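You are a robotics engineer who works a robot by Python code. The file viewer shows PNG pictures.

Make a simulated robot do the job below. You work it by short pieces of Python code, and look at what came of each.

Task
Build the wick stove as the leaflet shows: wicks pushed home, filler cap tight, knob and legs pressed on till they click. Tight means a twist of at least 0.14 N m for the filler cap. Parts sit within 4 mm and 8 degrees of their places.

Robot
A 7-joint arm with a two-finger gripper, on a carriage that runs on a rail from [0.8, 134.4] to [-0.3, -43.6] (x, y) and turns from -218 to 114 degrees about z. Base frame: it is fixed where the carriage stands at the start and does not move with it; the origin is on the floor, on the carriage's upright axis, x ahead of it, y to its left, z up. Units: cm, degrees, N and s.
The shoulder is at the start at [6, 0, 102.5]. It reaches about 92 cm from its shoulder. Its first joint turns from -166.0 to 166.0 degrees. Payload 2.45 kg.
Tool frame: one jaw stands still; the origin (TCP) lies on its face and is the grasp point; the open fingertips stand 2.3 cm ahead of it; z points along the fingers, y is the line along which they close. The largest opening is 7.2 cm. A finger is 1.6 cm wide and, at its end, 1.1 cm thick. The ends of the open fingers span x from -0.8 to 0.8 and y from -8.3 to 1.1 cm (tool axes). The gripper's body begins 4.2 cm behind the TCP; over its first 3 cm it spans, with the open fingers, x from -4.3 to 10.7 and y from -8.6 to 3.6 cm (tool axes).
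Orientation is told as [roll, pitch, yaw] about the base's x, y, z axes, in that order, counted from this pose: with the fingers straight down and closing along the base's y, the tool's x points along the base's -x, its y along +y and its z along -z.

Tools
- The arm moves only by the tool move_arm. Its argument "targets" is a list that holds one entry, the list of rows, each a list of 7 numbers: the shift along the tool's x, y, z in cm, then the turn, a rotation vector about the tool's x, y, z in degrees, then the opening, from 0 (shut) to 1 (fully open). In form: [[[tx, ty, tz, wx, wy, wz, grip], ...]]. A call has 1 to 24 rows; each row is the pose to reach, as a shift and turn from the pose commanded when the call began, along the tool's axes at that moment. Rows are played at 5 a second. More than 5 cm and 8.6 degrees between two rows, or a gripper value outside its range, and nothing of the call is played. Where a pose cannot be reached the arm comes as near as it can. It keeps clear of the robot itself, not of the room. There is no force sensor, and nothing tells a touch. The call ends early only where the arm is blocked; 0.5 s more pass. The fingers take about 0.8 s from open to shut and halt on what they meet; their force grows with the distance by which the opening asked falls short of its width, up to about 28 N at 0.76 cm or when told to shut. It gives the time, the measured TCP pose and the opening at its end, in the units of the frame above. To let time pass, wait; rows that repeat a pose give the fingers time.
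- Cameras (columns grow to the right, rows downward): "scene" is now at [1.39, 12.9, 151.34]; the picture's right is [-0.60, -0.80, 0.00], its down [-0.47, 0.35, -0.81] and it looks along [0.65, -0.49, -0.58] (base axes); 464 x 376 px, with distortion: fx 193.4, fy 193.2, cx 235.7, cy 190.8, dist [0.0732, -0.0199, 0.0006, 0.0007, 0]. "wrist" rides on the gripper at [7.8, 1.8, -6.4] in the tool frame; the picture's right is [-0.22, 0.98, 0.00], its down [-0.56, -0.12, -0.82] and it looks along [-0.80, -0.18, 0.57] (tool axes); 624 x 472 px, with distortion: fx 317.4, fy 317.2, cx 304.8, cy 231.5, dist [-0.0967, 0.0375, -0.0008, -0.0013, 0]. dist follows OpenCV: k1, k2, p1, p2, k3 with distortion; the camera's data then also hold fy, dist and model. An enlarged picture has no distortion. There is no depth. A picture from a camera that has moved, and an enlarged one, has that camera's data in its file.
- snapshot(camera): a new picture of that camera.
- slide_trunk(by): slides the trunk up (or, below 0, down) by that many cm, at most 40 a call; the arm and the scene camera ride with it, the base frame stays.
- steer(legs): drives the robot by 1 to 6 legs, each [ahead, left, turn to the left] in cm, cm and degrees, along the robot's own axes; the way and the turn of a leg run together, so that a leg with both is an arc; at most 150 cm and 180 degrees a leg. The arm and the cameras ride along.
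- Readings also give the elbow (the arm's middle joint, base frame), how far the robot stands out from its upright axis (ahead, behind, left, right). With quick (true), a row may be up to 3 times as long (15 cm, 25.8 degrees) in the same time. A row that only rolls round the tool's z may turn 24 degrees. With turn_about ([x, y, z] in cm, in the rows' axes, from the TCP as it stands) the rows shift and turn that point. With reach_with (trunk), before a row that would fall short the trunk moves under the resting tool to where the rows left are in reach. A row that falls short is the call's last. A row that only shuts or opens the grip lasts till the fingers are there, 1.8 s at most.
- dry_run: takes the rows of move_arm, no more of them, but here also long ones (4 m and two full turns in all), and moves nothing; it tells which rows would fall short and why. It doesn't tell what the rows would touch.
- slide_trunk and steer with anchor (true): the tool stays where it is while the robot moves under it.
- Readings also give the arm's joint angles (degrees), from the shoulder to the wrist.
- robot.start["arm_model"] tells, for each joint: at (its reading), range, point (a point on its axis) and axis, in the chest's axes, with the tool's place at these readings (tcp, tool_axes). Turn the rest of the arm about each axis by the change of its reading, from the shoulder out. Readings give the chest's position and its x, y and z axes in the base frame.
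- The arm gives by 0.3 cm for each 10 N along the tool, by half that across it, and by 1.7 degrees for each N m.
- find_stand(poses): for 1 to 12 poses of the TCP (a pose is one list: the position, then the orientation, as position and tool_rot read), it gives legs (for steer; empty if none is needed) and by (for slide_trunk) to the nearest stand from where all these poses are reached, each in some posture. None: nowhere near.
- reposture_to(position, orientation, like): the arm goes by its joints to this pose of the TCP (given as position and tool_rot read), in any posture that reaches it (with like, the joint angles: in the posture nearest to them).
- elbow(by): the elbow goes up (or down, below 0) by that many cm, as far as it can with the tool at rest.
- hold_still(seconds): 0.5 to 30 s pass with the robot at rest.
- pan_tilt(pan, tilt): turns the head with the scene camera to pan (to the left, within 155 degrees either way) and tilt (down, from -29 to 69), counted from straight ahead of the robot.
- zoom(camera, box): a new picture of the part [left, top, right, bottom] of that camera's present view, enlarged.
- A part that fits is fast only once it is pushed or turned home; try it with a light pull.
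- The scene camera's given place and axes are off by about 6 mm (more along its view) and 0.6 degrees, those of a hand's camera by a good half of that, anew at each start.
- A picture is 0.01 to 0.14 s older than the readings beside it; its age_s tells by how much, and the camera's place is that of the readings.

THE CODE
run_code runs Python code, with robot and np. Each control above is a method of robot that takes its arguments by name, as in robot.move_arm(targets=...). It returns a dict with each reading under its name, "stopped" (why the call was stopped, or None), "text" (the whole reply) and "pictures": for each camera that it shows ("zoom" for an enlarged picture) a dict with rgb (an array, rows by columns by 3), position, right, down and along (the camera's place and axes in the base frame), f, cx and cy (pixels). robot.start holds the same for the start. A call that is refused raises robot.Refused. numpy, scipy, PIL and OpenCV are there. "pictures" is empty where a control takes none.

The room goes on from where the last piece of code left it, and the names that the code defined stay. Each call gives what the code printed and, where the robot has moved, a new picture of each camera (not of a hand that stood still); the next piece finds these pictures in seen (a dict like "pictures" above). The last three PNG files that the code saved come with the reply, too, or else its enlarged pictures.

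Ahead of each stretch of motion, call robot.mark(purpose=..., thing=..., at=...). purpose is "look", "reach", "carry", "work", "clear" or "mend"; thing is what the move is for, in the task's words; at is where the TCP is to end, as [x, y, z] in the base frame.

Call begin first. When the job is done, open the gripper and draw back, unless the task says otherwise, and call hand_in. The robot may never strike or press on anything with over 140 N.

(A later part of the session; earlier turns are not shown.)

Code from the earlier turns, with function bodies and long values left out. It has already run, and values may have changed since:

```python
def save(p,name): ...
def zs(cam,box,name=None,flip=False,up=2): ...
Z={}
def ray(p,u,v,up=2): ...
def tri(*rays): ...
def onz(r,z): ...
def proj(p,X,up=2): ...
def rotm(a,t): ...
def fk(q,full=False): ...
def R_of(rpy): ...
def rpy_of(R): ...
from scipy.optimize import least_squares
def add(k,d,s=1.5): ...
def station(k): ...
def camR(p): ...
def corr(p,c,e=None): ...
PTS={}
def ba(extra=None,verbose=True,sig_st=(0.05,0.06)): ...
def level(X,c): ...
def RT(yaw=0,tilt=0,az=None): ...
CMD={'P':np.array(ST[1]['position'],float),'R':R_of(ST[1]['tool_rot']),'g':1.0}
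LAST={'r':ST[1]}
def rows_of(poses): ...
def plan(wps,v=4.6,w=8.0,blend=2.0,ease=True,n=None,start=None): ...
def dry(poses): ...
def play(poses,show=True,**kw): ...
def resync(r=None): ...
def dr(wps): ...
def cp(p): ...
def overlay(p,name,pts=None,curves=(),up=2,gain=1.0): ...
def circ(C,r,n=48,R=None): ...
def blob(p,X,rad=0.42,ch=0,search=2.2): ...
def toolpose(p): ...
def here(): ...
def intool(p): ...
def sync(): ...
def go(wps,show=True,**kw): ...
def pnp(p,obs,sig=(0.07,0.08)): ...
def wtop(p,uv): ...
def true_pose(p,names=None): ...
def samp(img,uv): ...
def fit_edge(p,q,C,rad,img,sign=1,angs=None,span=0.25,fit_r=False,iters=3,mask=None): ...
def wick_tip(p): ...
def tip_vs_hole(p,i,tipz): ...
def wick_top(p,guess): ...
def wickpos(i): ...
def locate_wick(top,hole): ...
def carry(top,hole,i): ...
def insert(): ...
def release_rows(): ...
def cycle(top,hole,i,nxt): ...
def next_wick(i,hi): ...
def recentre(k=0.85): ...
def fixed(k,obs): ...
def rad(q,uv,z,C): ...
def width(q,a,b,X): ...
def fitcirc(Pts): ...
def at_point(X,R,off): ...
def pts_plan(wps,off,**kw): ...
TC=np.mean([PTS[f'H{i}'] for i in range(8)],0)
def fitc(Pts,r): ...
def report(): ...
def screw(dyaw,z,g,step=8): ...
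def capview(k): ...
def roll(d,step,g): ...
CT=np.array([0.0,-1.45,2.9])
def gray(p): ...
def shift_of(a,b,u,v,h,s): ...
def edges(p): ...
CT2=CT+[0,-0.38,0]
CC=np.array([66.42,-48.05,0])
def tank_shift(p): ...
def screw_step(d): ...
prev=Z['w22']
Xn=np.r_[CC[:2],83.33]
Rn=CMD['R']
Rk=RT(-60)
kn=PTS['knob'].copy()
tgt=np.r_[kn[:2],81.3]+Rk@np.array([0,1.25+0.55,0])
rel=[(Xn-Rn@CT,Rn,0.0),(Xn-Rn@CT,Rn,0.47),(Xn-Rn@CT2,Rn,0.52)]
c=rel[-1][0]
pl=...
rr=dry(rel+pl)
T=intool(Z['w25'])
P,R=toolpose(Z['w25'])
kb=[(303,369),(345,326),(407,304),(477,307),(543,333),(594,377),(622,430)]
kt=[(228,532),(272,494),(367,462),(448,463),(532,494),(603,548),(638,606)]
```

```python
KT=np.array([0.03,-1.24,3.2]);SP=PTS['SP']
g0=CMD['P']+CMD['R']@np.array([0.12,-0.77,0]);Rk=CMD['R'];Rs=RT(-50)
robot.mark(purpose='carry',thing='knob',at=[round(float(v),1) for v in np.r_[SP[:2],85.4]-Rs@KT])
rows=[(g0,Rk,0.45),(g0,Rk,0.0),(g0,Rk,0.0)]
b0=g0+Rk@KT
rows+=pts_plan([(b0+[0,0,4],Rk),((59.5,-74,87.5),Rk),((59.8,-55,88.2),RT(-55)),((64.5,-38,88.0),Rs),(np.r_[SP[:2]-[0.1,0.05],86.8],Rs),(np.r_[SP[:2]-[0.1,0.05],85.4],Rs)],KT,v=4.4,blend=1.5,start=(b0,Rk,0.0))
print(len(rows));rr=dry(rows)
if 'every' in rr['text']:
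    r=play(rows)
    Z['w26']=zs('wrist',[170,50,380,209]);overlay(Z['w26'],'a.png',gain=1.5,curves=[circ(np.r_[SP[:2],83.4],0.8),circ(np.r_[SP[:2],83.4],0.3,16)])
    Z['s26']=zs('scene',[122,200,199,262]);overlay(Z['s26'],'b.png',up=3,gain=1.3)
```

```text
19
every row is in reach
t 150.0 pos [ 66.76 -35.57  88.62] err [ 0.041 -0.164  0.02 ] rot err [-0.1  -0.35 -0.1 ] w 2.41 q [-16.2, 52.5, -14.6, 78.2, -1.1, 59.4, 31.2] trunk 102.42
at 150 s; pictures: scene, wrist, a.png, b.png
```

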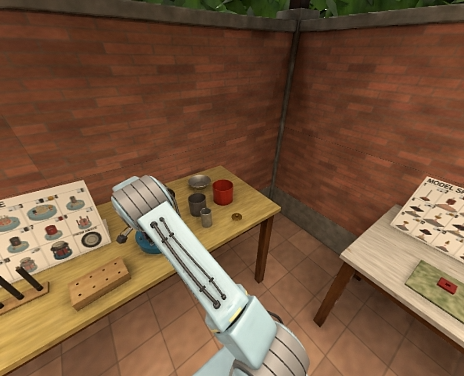

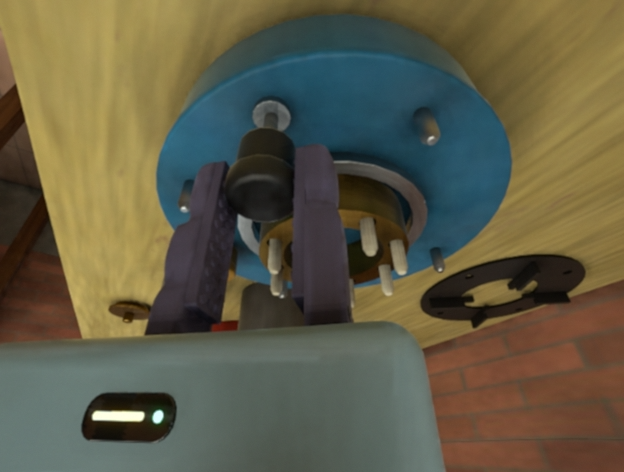

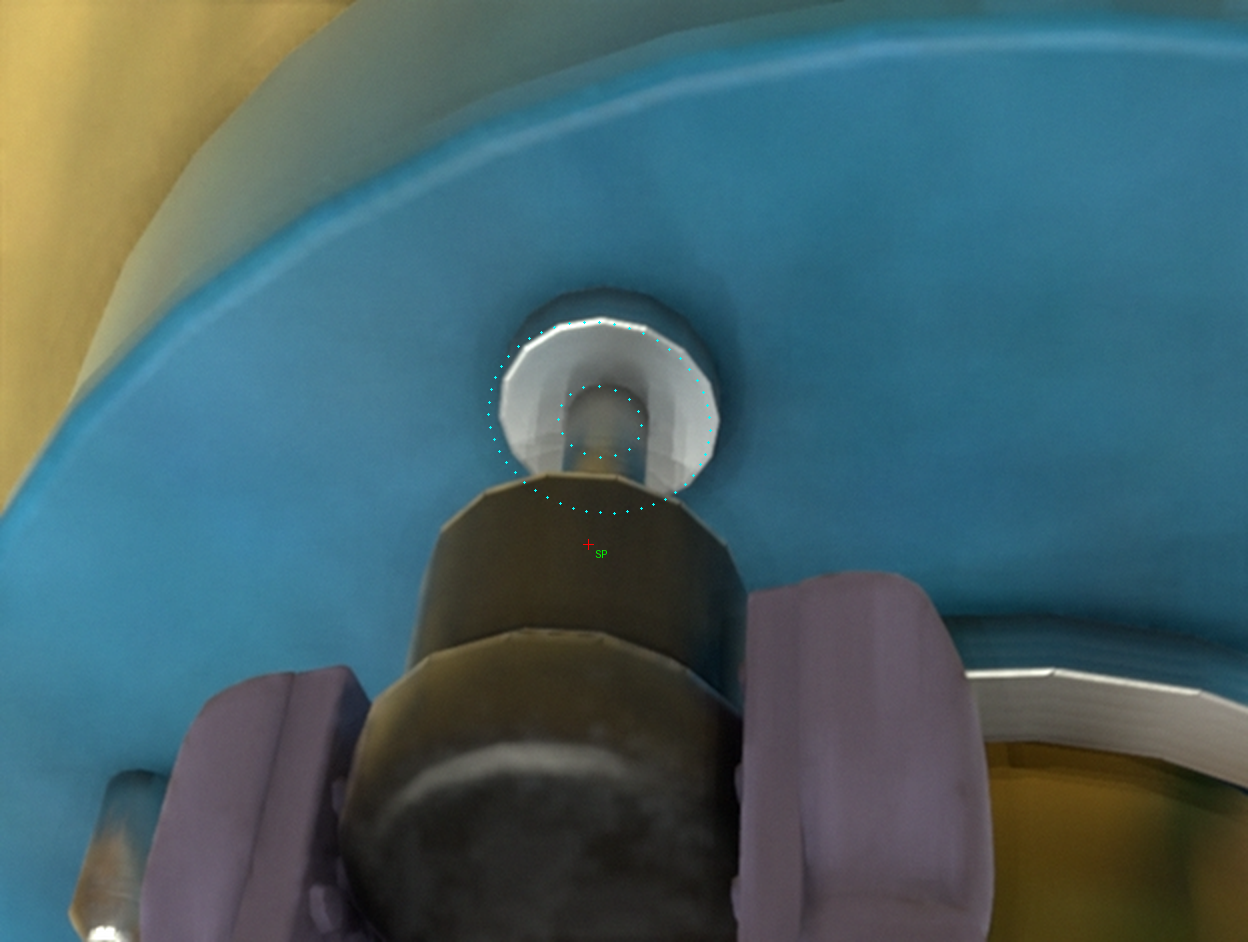

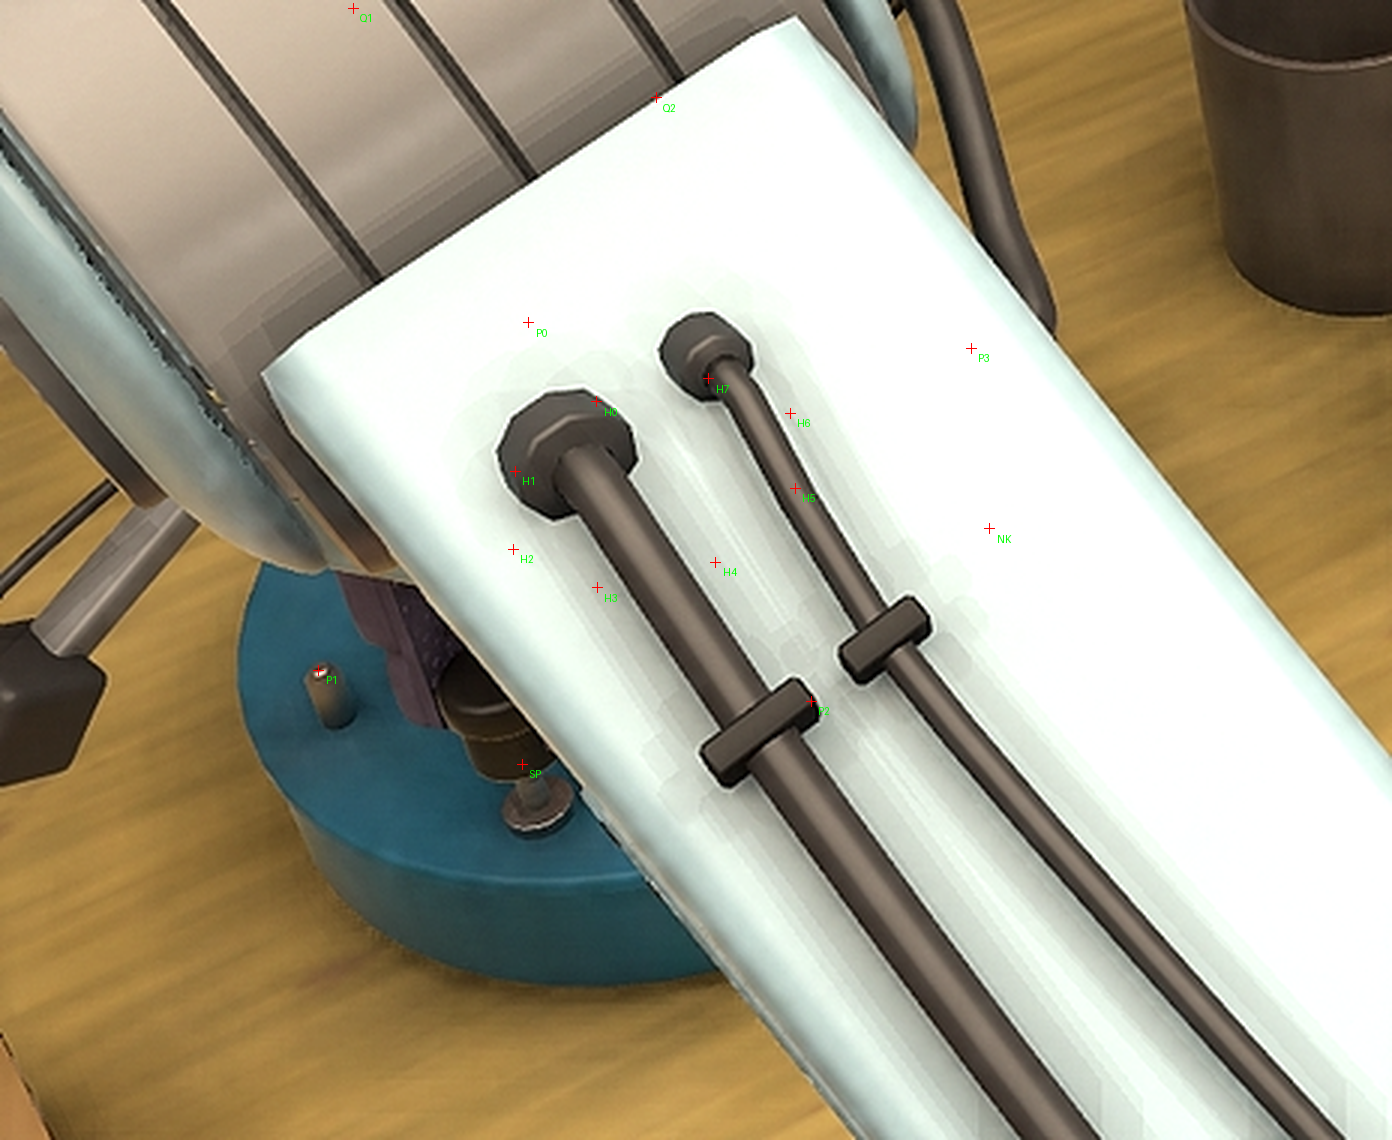

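```python
Z['w26_plate']=zs('wrist',[410,230,600,345]);overlay(Z['w26_plate'],'a.png',gain=1.8)
Z['w26_pins']=zs('wrist',[330,90,530,290]);overlay(Z['w26_pins'],'b.png',gain=1.3)
T=intool(Z['w26']);P,R=toolpose(Z['w26']);q=cp(Z['w26'])
kb=[(441,530),(484,492),(546,473),(616,474),(680,499),(727,545)]
for z in (3.1,3.2,3.3):
    B=np.array([onz(ray(T,*uv),z) for uv in kb]);print(z,fitc(B,1.09),fitcirc(B))
col=[(502,381),(521,344),(557,323),(600,317),(645,325),(684,348),(711,382),(720,420),(711,458),(686,488),(500,420),(511,456)]
C=np.array([R.T@(onz(ray(q,*uv),83.4)-P) for uv in col]);print('collar',fitcirc(C),C[:,2].mean(),R.T@(SP-P))
```

```text
3.1 (array([ 0.121, -1.145]), np.float64(0.012394109696508115)) (array([ 0.141, -1.139,  1.073]), np.float64(0.009995507315619934))
3.2 (array([ 0.054, -1.175]), np.float64(0.009015403309300618)) (array([ 0.061, -1.173,  1.084]), np.float64(0.010101872984615845))
3.3 (array([-0.012, -1.205]), np.float64(0.011291250332805092)) (array([-0.019, -1.207,  1.096]), np.float64(0.010208238549073823))
collar (array([ 0.209, -1.104,  0.805]), np.float64(0.013807182802563323)) 5.049186726563398 [ 0.178 -1.173  3.702]
at 150 s; pictures: a.png, b.png
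```

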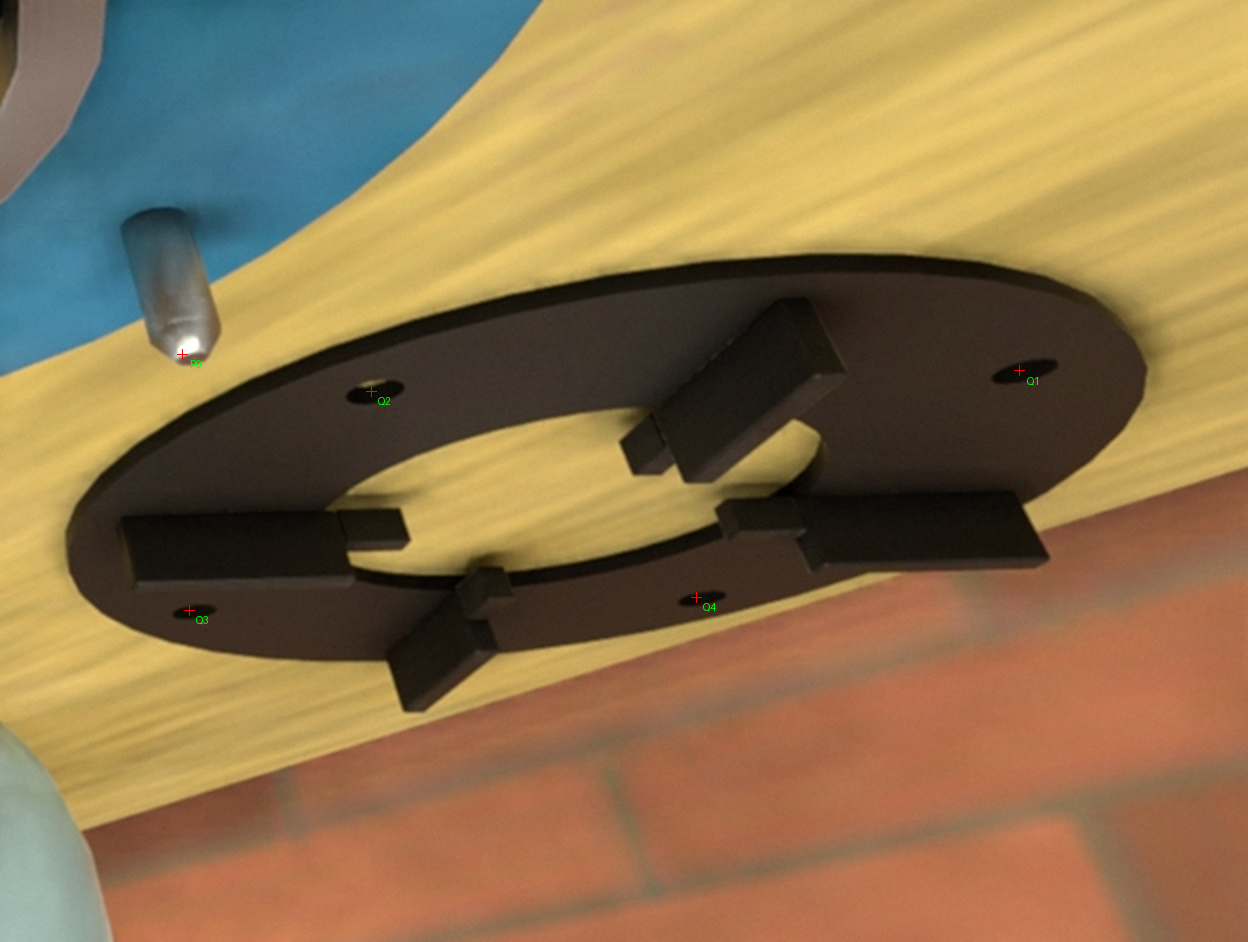

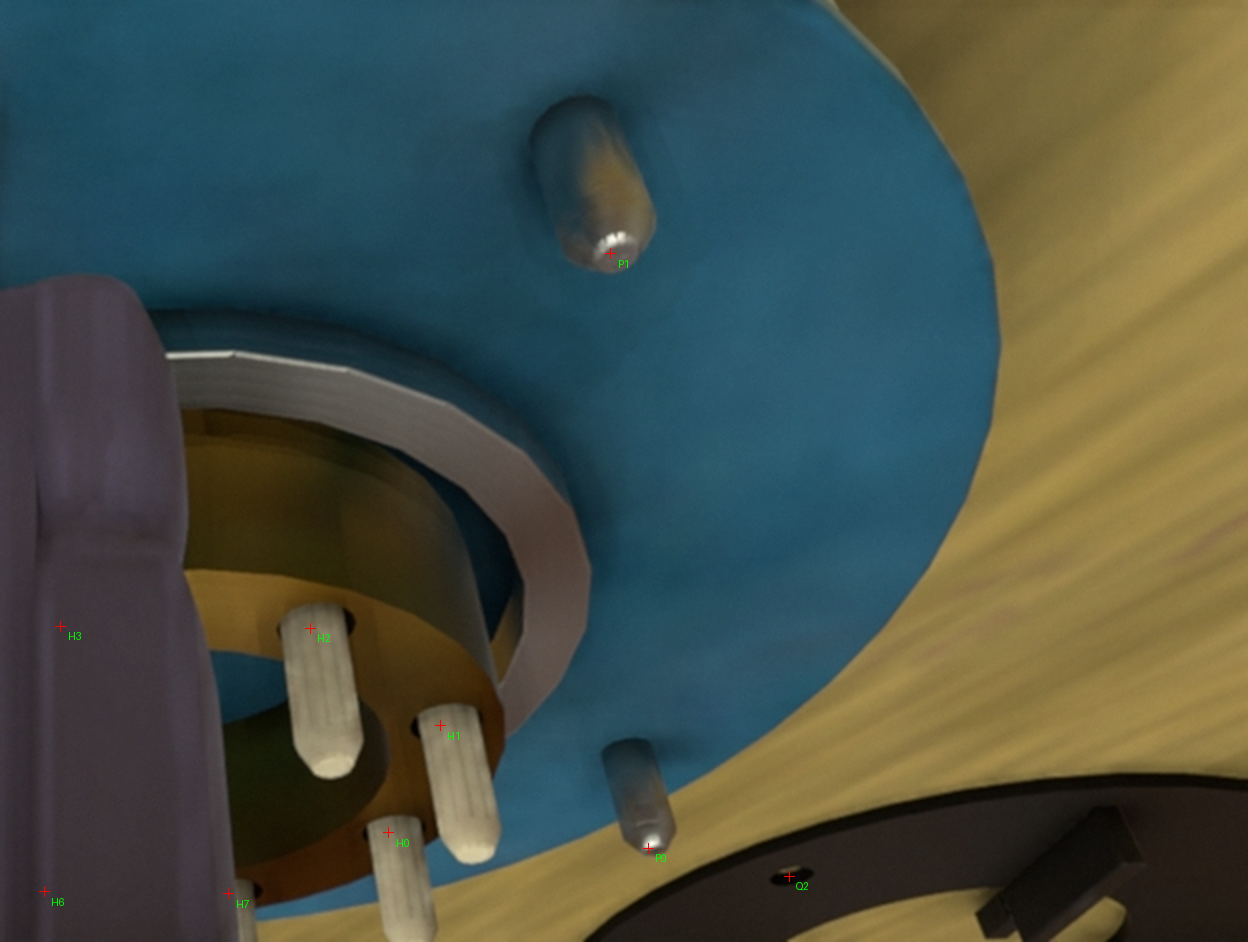

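```python
KT=np.array([0.055,-1.175,3.2]);d=R@np.array([0.12,0.06,0]);d[2]=0
c=CMD['P']+d;Rs=CMD['R']
robot.mark(purpose='work',thing='knob',at=[round(float(v),1) for v in c-[0,0,1.9]])
r=play([(c-[0,0,0.2],Rs,0),(c-[0,0,0.6],Rs,0),(c-[0,0,1.0],Rs,0),(c-[0,0,1.3],Rs,0)])
def zerr():
    P,R=here();return (P[2]+LAST['r']['position'][2])/2-CMD['P'][2],P+R@KT
print(zerr())
if zerr()[0]<0.3:
    r=play([(c-[0,0,z],Rs,0) for z in (1.6,1.9,2.2,2.5,2.8)]);print(zerr())
Z['w27']=zs('wrist',[170,50,380,209]);overlay(Z['w27'],'a.png',gain=1.5,curves=[circ(np.r_[SP[:2],83.4],0.8)])
Z['s27']=zs('scene',[122,200,199,262]);overlay(Z['s27'],'b.png',up=3,gain=1.3)
```

```text
t 151.1 pos [ 66.78 -35.32  87.27] err [ 0.092 -0.045 -0.03 ] rot err [-0.38 -0.32  0.1 ] w 2.41 q [-16.4, 53.6, -14.5, 78.4, -0.6, 58.0, 31.7] trunk 102.42
(np.float64(-0.020523075479175645), array([ 65.828, -36.1  ,  84.089]))
t 152.4 pos [ 66.84 -35.42  86.63] err [ 0.152 -0.145  0.83 ] rot err [-0.58 -0.09  0.2 ] w 2.41 q [-16.3, 54.5, -14.5, 78.1, -0.4, 57.4, 31.9] trunk 102.46
(np.float64(0.821182136112327), array([ 65.834, -35.996,  83.416]))
at 152 s; pictures: scene, wrist, a.png, b.png
```

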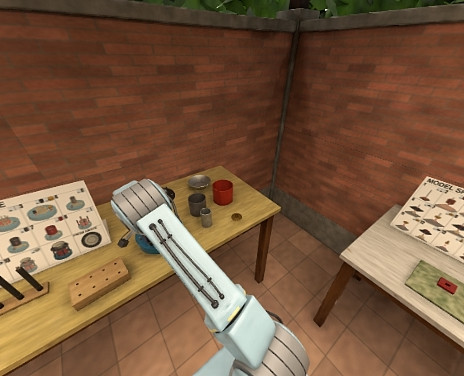

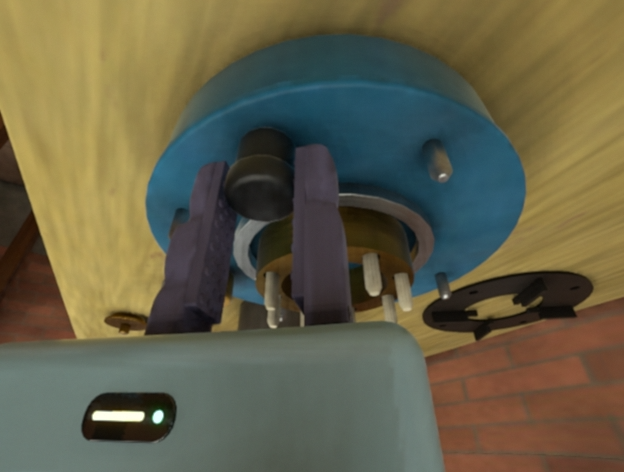

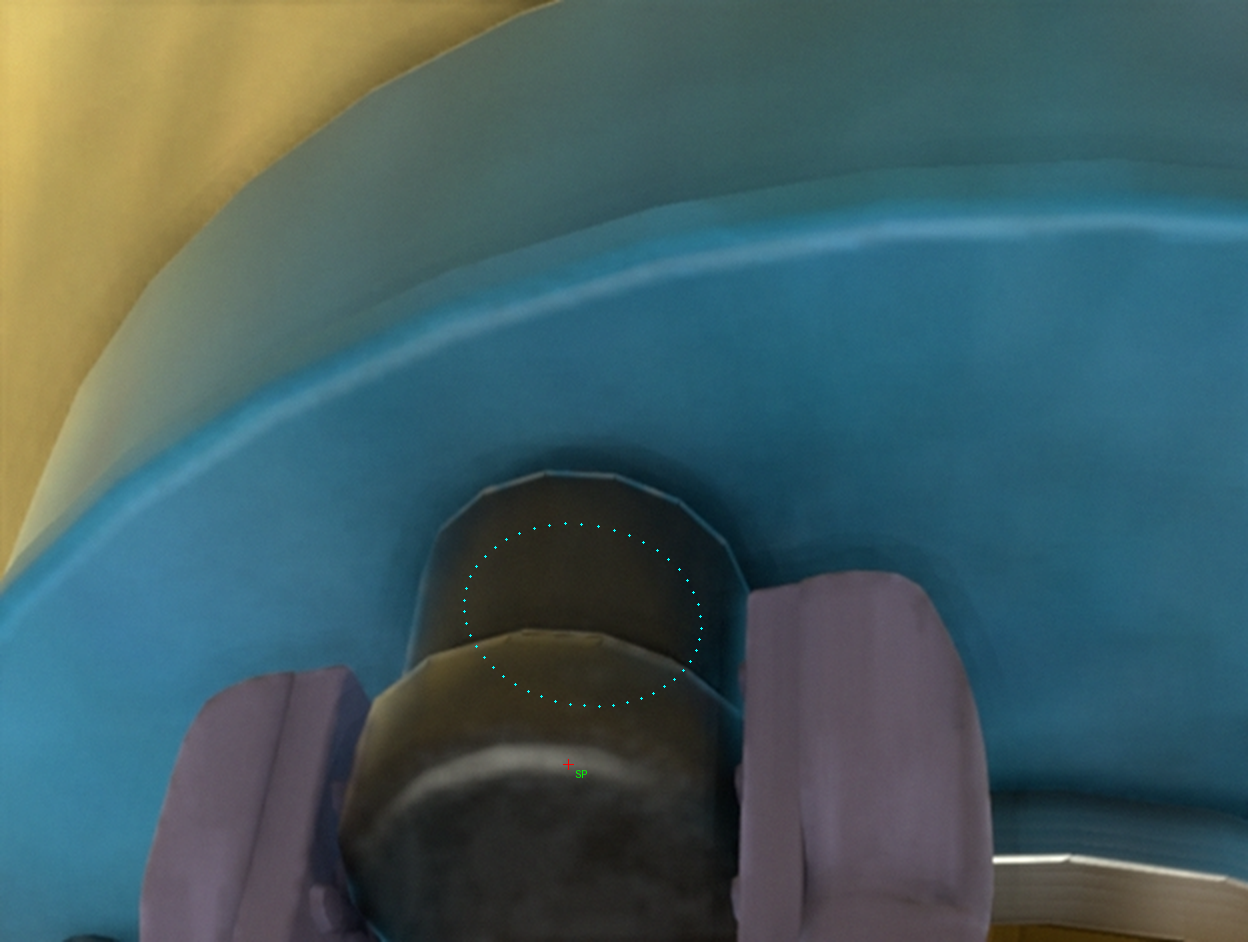

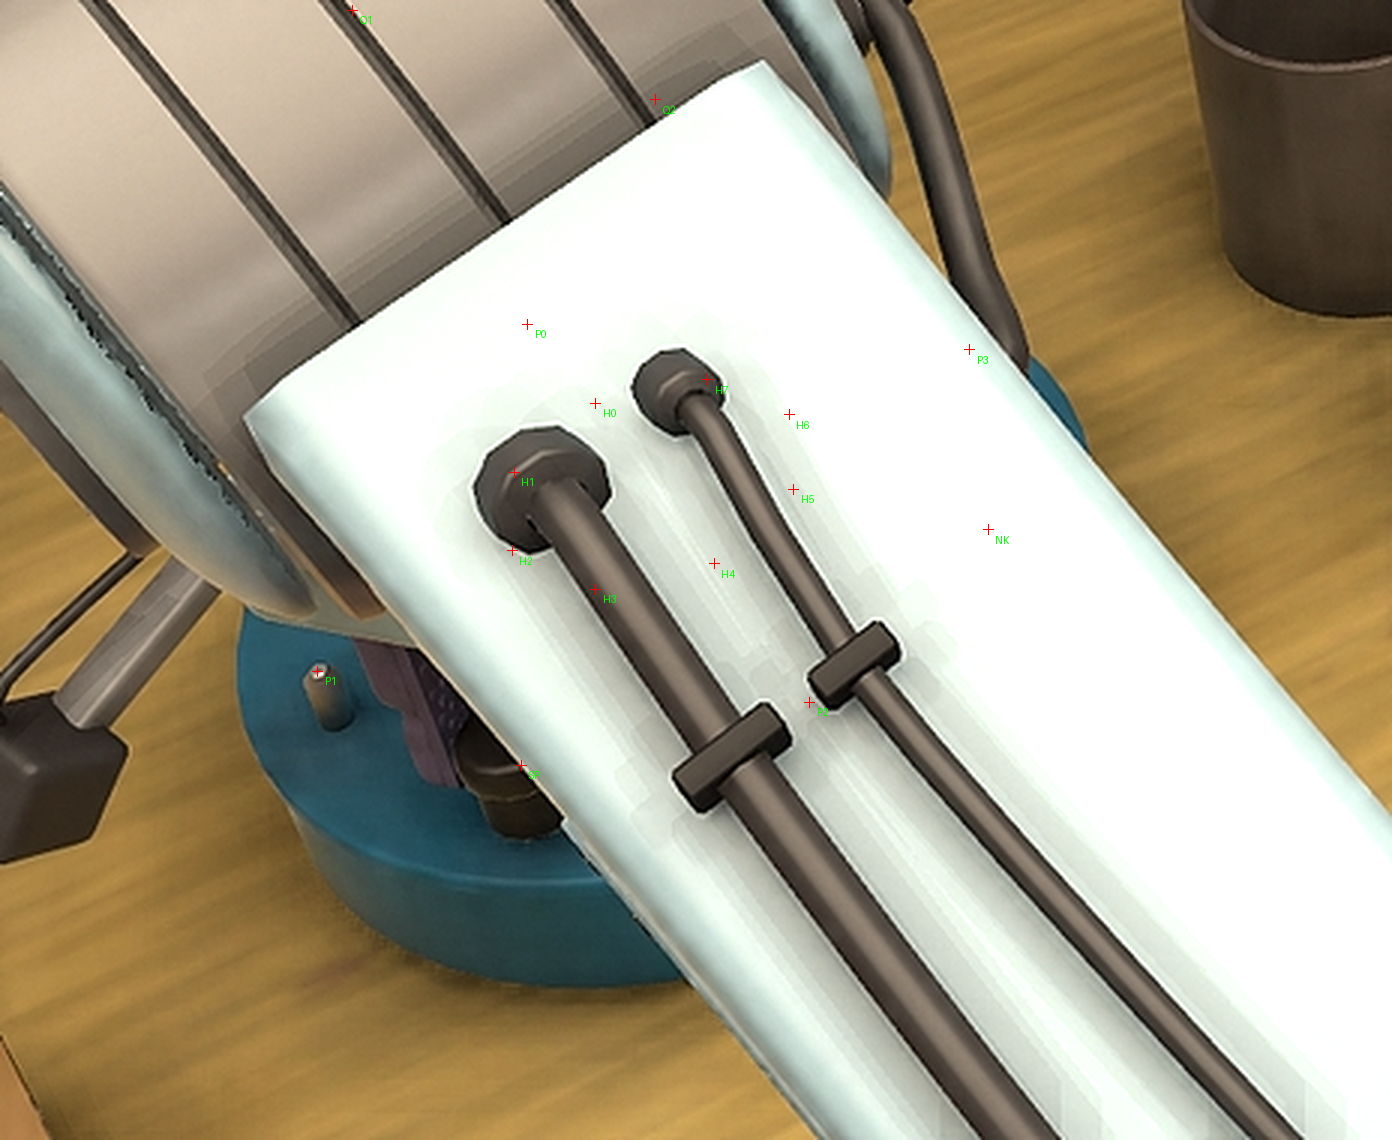

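```python
c=CMD['P'].copy()
r=play([(c+[0,0,0.5],Rs,0),(c+[0,0,0.85],Rs,0),(c+[0,0,1.02],Rs,0)]);print(zerr())
Z['w28']=zs('wrist',[170,50,380,209]);overlay(Z['w28'],'a.png',gain=1.5,curves=[circ(np.r_[SP[:2],83.4],0.8)])
print('rim',shift_of(edges(Z['w27']),edges(Z['w28']),330,120,(120,40),25),'ring',shift_of(edges(Z['w27']),edges(Z['w28']),550,430,(40,20),18),'knob',shift_of(edges(Z['w27']),edges(Z['w28']),285,280,(70,55),14))
```

```text
t 153.2 pos [ 66.85 -35.42  86.63] err [ 0.162 -0.145 -0.19 ] rot err [-0.5  -0.03  0.2 ] w 2.41 q [-16.3, 54.2, -14.4, 78.4, -0.4, 57.4, 31.8] trunk 102.38
(np.float64(-0.20101921813268575), array([ 65.833, -35.993,  83.411]))
rim (np.int64(0), np.int64(0), 0.93) ring (np.int64(-1), np.int64(0), 0.99) knob (np.int64(0), np.int64(0), 0.98)
at 153 s; pictures: scene, wrist, a.png
```

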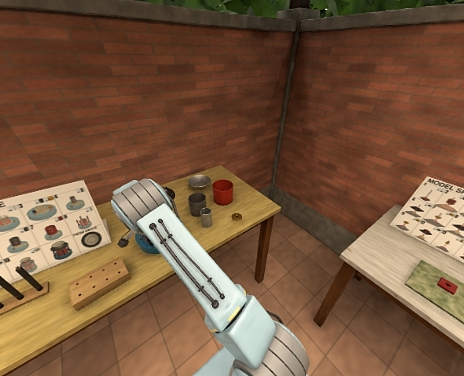

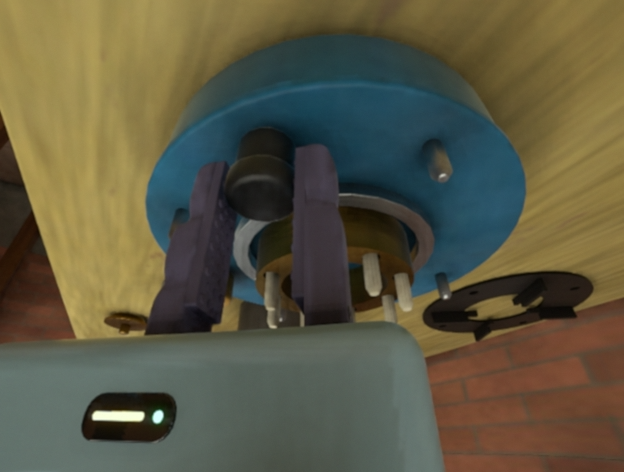

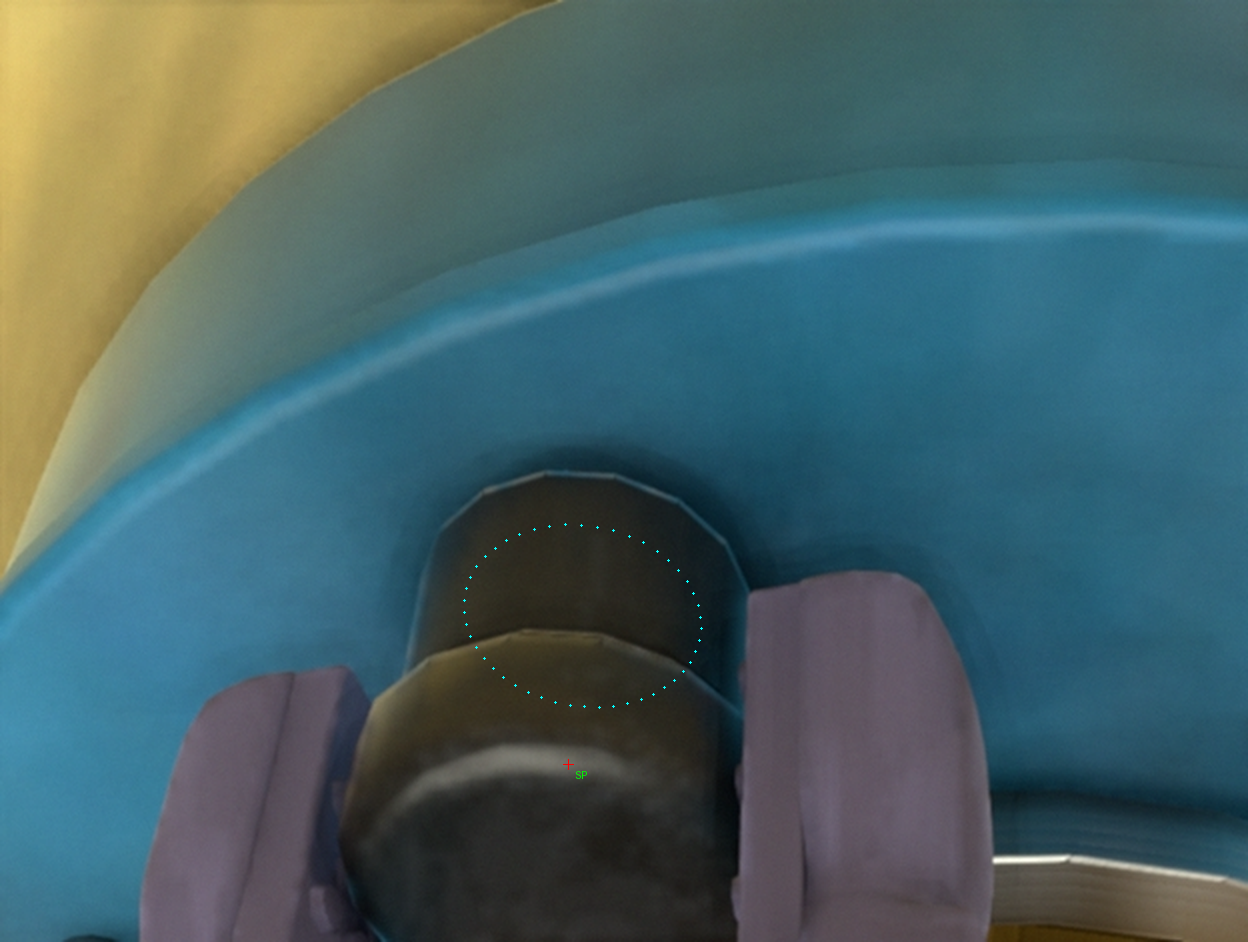

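```python
c=CMD['P']-[0,0,0.2];Rs=CMD['R'];Rt=RT(-15);tb=PTS['tube'].copy()
tgt=np.r_[tb[:2],85.6]+Rt@np.array([0,3.45,0])
robot.mark(purpose='reach',thing='inner tube',at=[round(float(v),1) for v in tgt])
rel=[(c,Rs,0.0),(c,Rs,0.41),(c+Rs@[0,0.3,0],Rs,0.46)]
c=rel[-1][0]
pl=plan([(c+[0,0,4.6],Rs,0.47),((66.5,-47,93),RT(-32),0.9),(tgt+[0,0,6.5],Rt,1.0),(tgt,Rt,1.0)],v=3.8,blend=1.5,start=rel[-1])
print(len(pl)+3);rr=dry(rel+pl)
if 'every' in rr['text']:
    r=play(rel+pl)
    Z['w29']=zs('wrist',[20,0,420,340]);overlay(Z['w29'],'a.png',gain=1.3,curves=[circ(PTS['tube'],2.7),circ(np.r_[tb[:2],78.05],2.7)])
    Z['s29']=zs('scene',[135,200,212,262]);overlay(Z['s29'],'b.png',up=3,gain=1.3)
```

```text
15
every row is in reach
t 156.9 pos [ 67.55 -59.86  85.68] err [ 0.121 -0.008  0.08 ] rot err [ 0.17 -0.15 -0.1 ] w 7.2 q [12.1, 57.5, -4.4, 71.3, -11.0, 59.9, -19.2] trunk 102.42
at 157 s; pictures: scene, wrist, a.png, b.png
```

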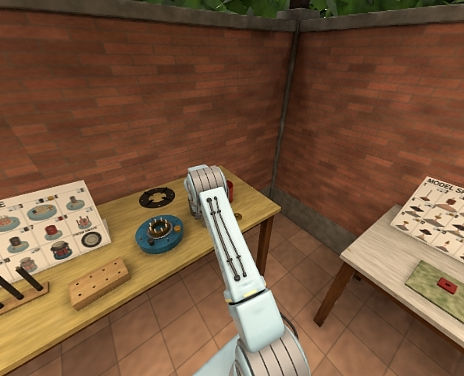

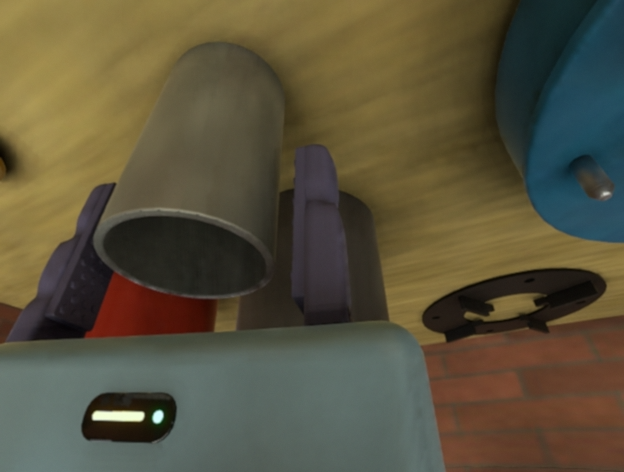

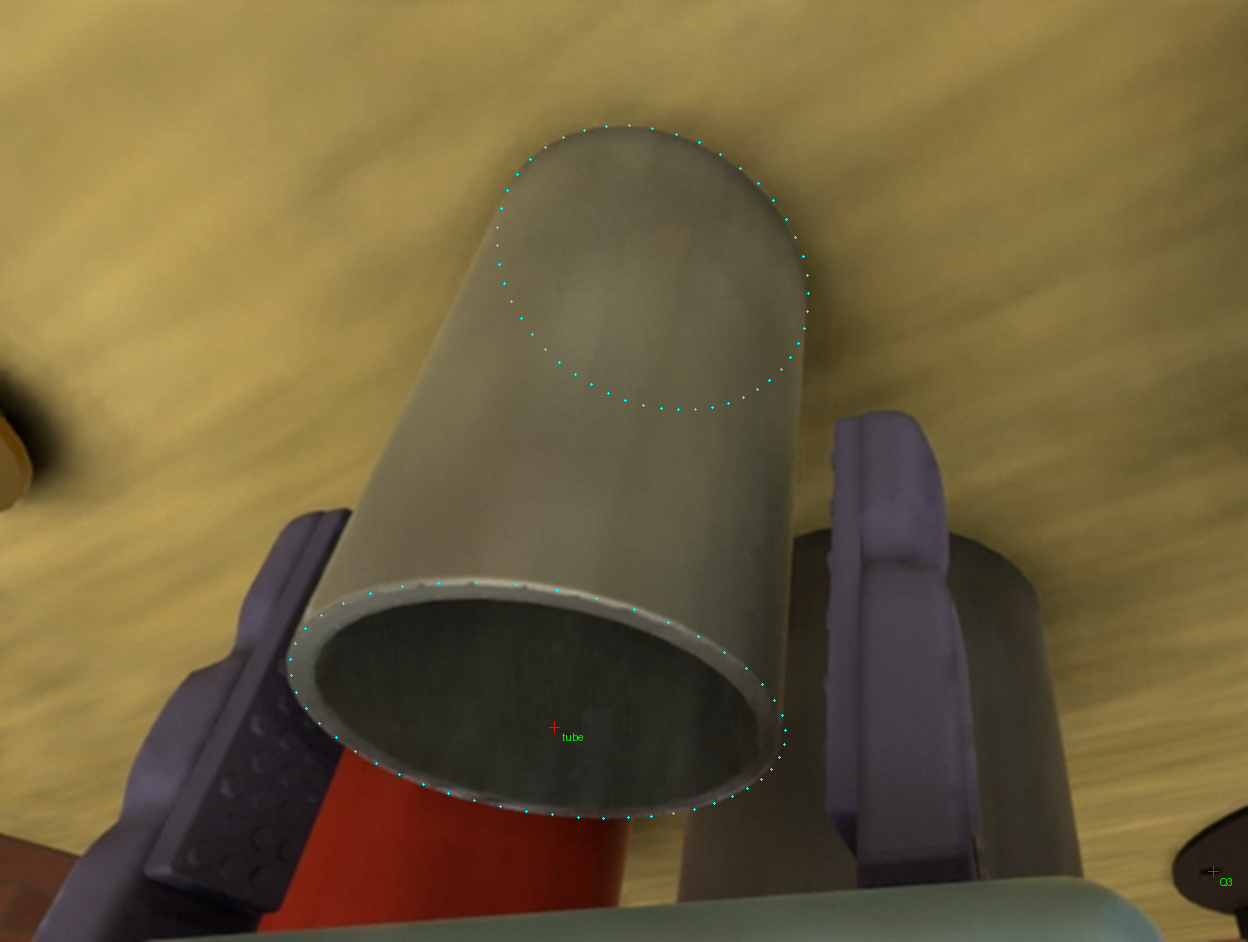

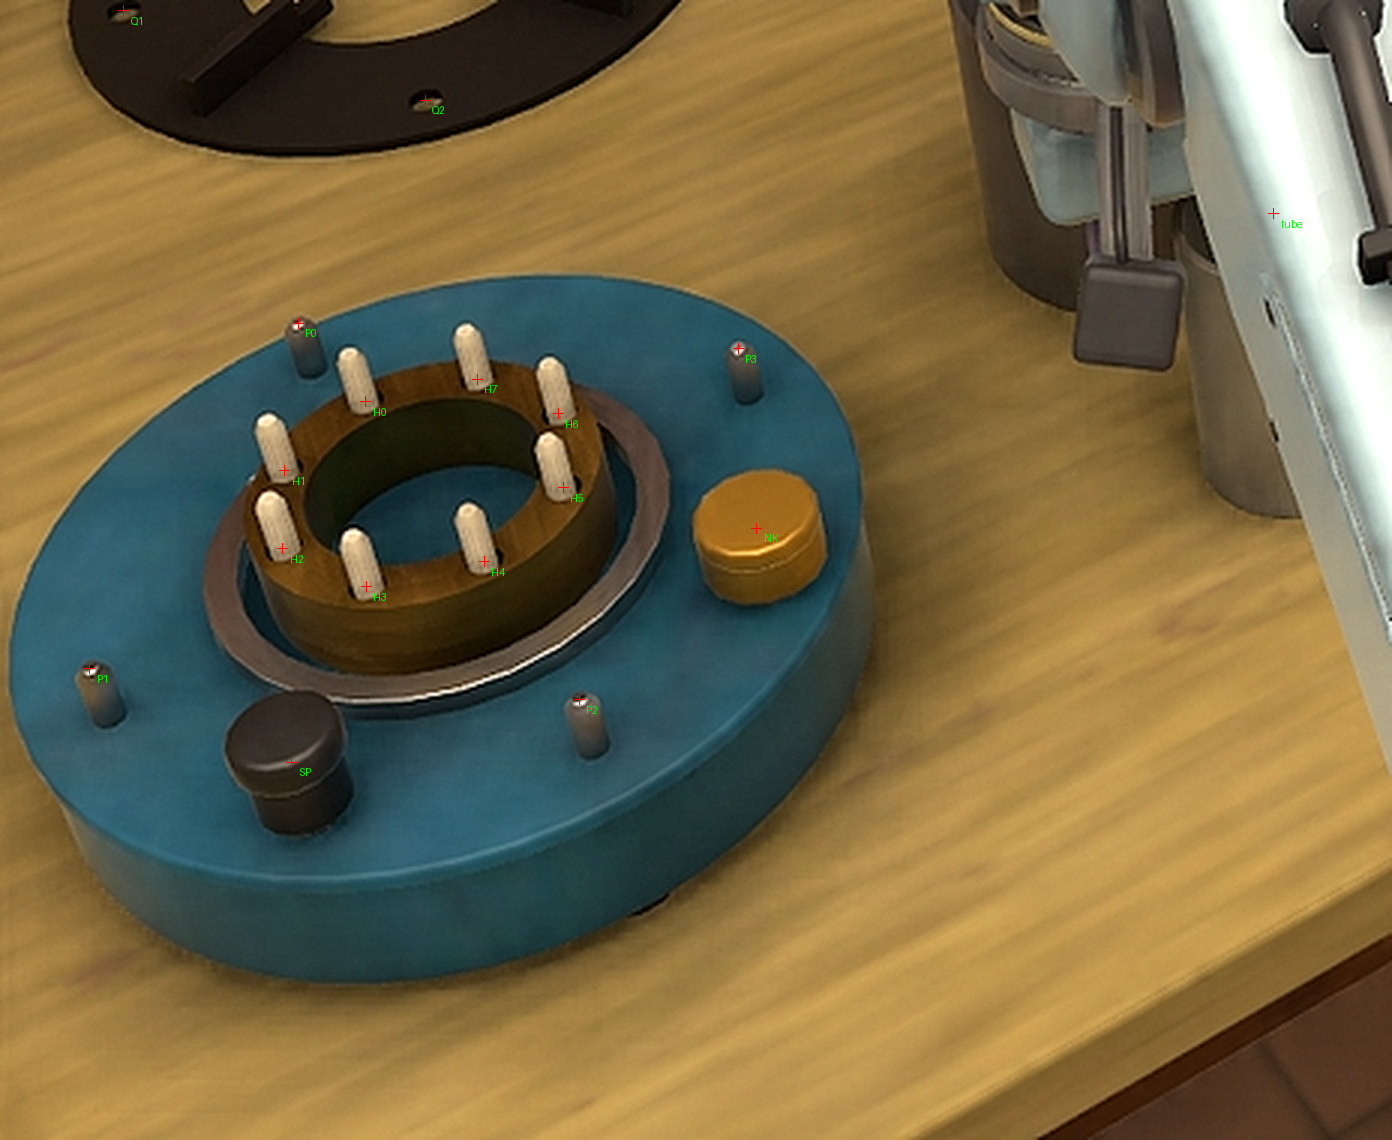

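```python
P,R=toolpose(Z['w29']);x=R.T@(np.r_[tb[:2],78.05]-P);print(x)
Z['w29_plate']=zs('wrist',[410,240,624,360])
TT=np.array([0.0,-2.64,x[2]]);Rt=CMD['R'];Rt2=RT(0)
g0=CMD['P']+Rt@np.array([x[0],x[1]+2.68,0]);b0=g0+Rt@TT
C0=np.r_[TC[:2],0]-[0.08,0,0]
robot.mark(purpose='carry',thing='inner tube',at=[round(float(v),1) for v in C0+[0,0,83]-Rt2@TT])
rows=[(g0,Rt,0.9),(g0,Rt,0.0),(g0,Rt,0.0)]
rows+=pts_plan([(b0+[0,0,7],Rt),((67.5,-58,88.6),RT(-11)),(C0+[0,0,89.3],Rt2),(C0+[0,0,86.1],Rt2)],TT,v=3.8,blend=1.3,start=(b0,Rt,0.0))
print(len(rows));rr=dry(rows)
if 'every' in rr['text']:
    r=play(rows)
    Z['w30']=zs('wrist',[90,0,420,249]);P,R=toolpose(Z['w30']);overlay(Z['w30'],'a.png',gain=1.3,curves=[circ(P+R@TT,2.7),circ(TC,2.88),circ(TC,4.3)])
    Z['s30']=zs('scene',[122,190,199,252]);overlay(Z['s30'],'b.png',up=3,gain=1.3,curves=[circ(P+R@TT,2.7)])
```

```text
[ 0.137 -3.405  7.361]
14
every row is in reach
t 160.3 pos [ 72.04 -38.88  93.6 ] err [-0.005  0.162  0.139] rot err [ 0.3 -0.3  0.1] w 5.22 q [-5.4, 55.5, -2.2, 60.2, -18.9, 75.4, -18.7] trunk 102.41
at 160 s; pictures: scene, wrist, a.png, b.png
```

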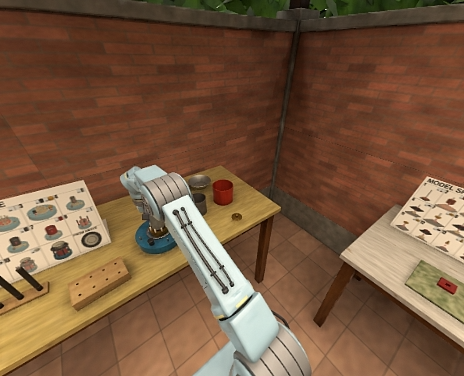

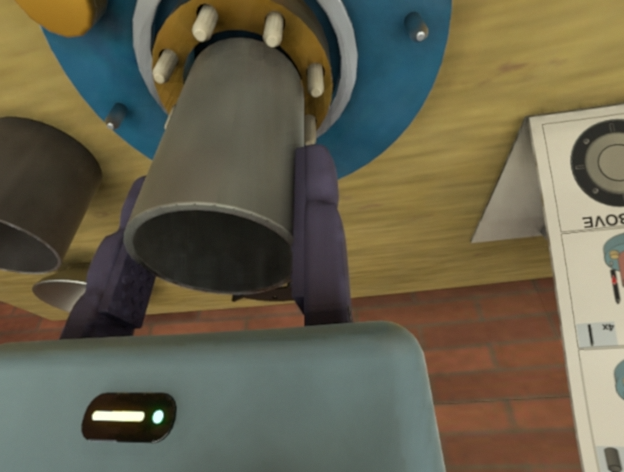

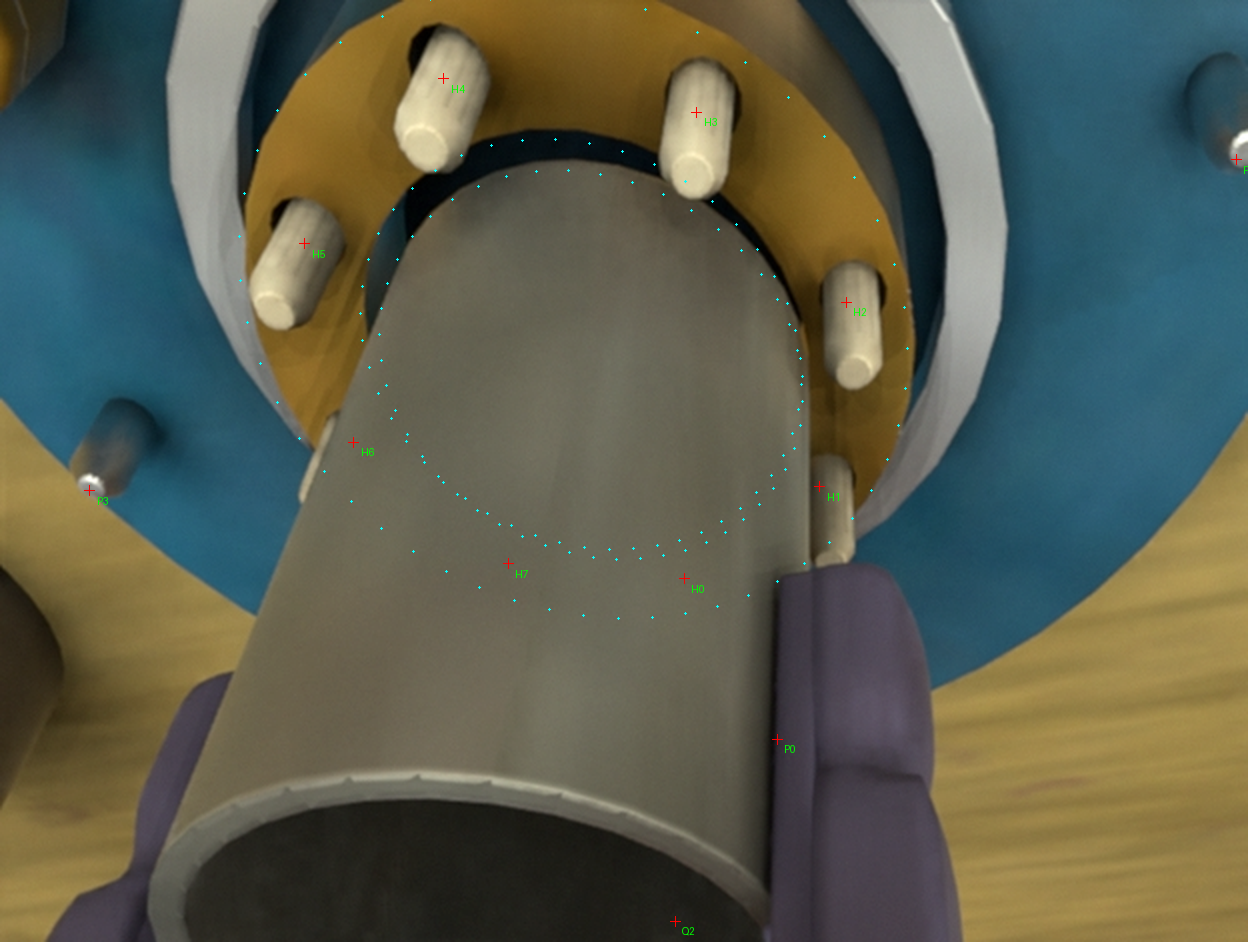

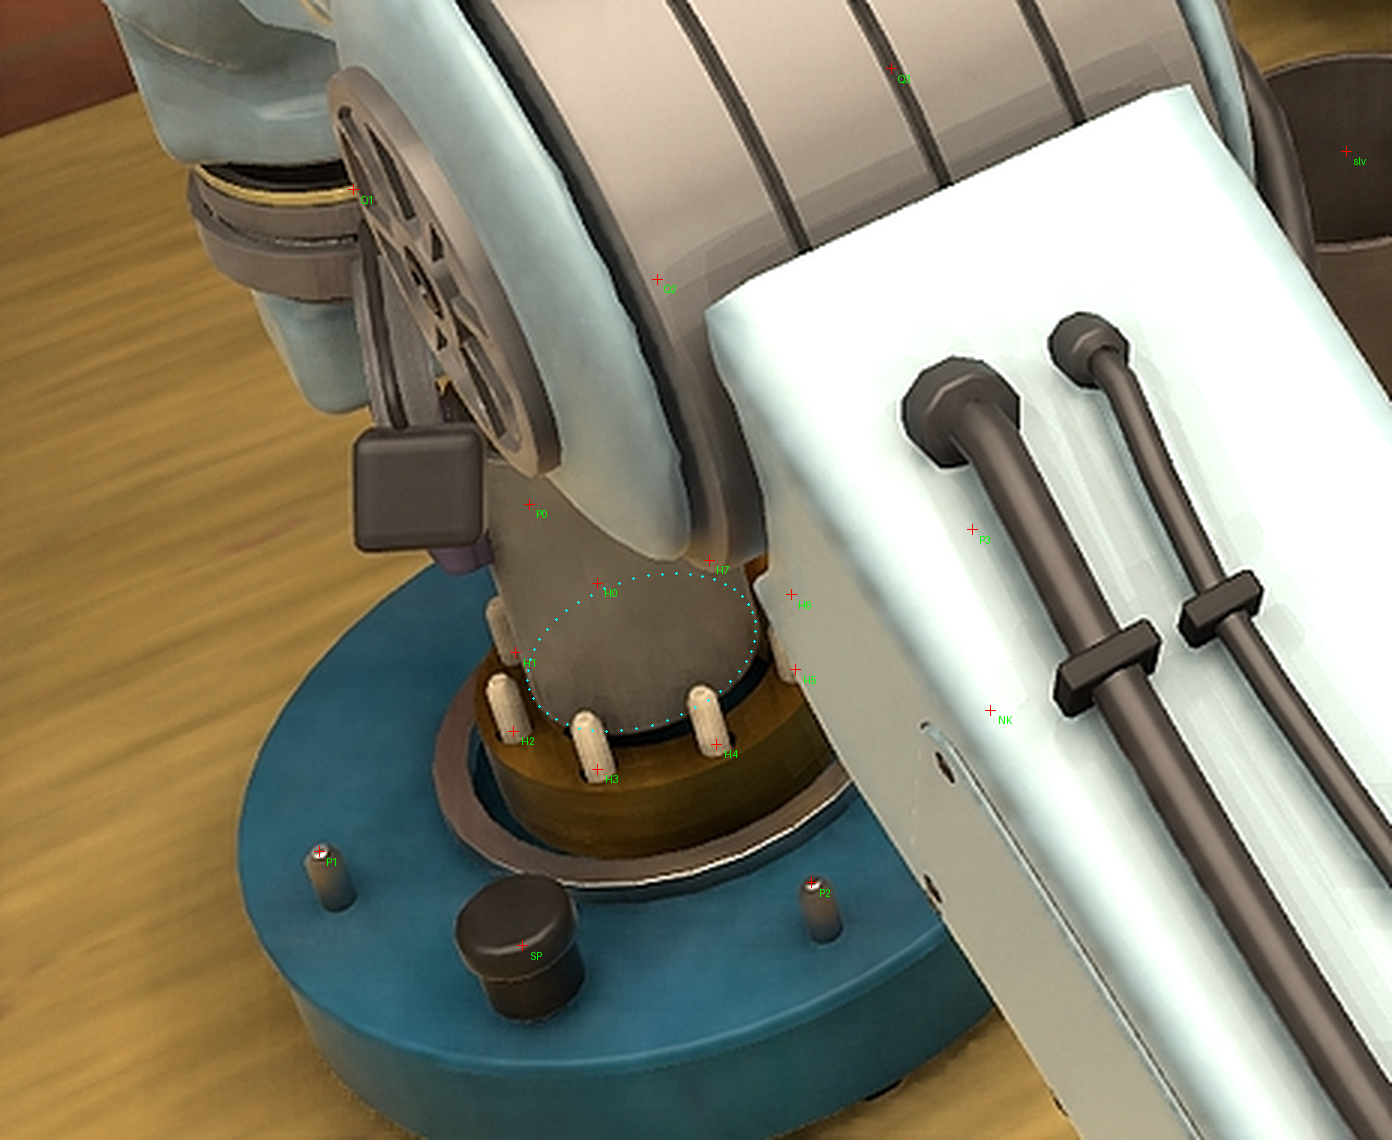

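```python
q=cp(Z['w30']);zb=(P+R@TT)[2]
tbp=[(410,245),(440,203),(480,175),(520,163),(570,159),(620,165),(660,177),(720,214),(760,258),(790,305),(806,360)]
bur=[(366,285),(375,235),(400,197),(470,145),(525,129),(580,130),(645,147),(735,208),(770,250),(795,300)]
A=np.array([onz(ray(q,*uv),zb) for uv in tbp]);B=np.array([onz(ray(q,*uv),TC[2]) for uv in bur])
def fitr(Pts,r,c0):
    s=least_squares(lambda x:np.linalg.norm(np.array(Pts)[:,:2]-x,axis=1)-r,np.array(c0)[:2]);return s.x,abs(s.fun).max().round(3)
ca,ra=fitr(A,2.69,TC);cb,rb=fitr(B,2.88,TC);print(zb,ca,ra,cb,rb,cb-ca,fitcirc(A),fitcirc(B))
```

```text
86.04797065124168 [ 71.974 -41.351] 0.045 [ 72.036 -41.582] 0.021 [ 0.062 -0.231] (array([ 71.917, -41.319,   2.636]), np.float64(0.024575711252042165)) (array([ 72.031, -41.581,   2.876]), np.float64(0.021910207839322293))
at 160 s; pictures: none, as the robot has not moved
```

```python
c=CMD['P']+[0.07,-0.21,0];Rt2=CMD['R'];KT=TT
r=play([(c-[0,0,z],Rt2,0) for z in (0.1,0.45,0.9,1.5,2.2,2.8,3.15)]);print(zerr())
Z['w31']=zs('wrist',[90,0,420,249]);P,R=toolpose(Z['w31']);overlay(Z['w31'],'a.png',gain=1.3,curves=[circ(TC,2.88),circ(TC,4.3)])
Z['s31']=zs('scene',[122,190,199,252]);overlay(Z['s31'],'b.png',up=3,gain=1.3)
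```

```text
t 161.9 pos [ 72.09 -39.1   90.6 ] err [-0.025  0.152  0.289] rot err [ 0.2 -0.2  0. ] w 5.22 q [-5.1, 57.7, -2.0, 60.8, -17.9, 72.2, -17.6] trunk 102.28
(np.float64(0.22881584957708867), array([ 72.303, -41.739,  83.11 ]))
at 162 s; pictures: scene, wrist, a.png, b.png
```

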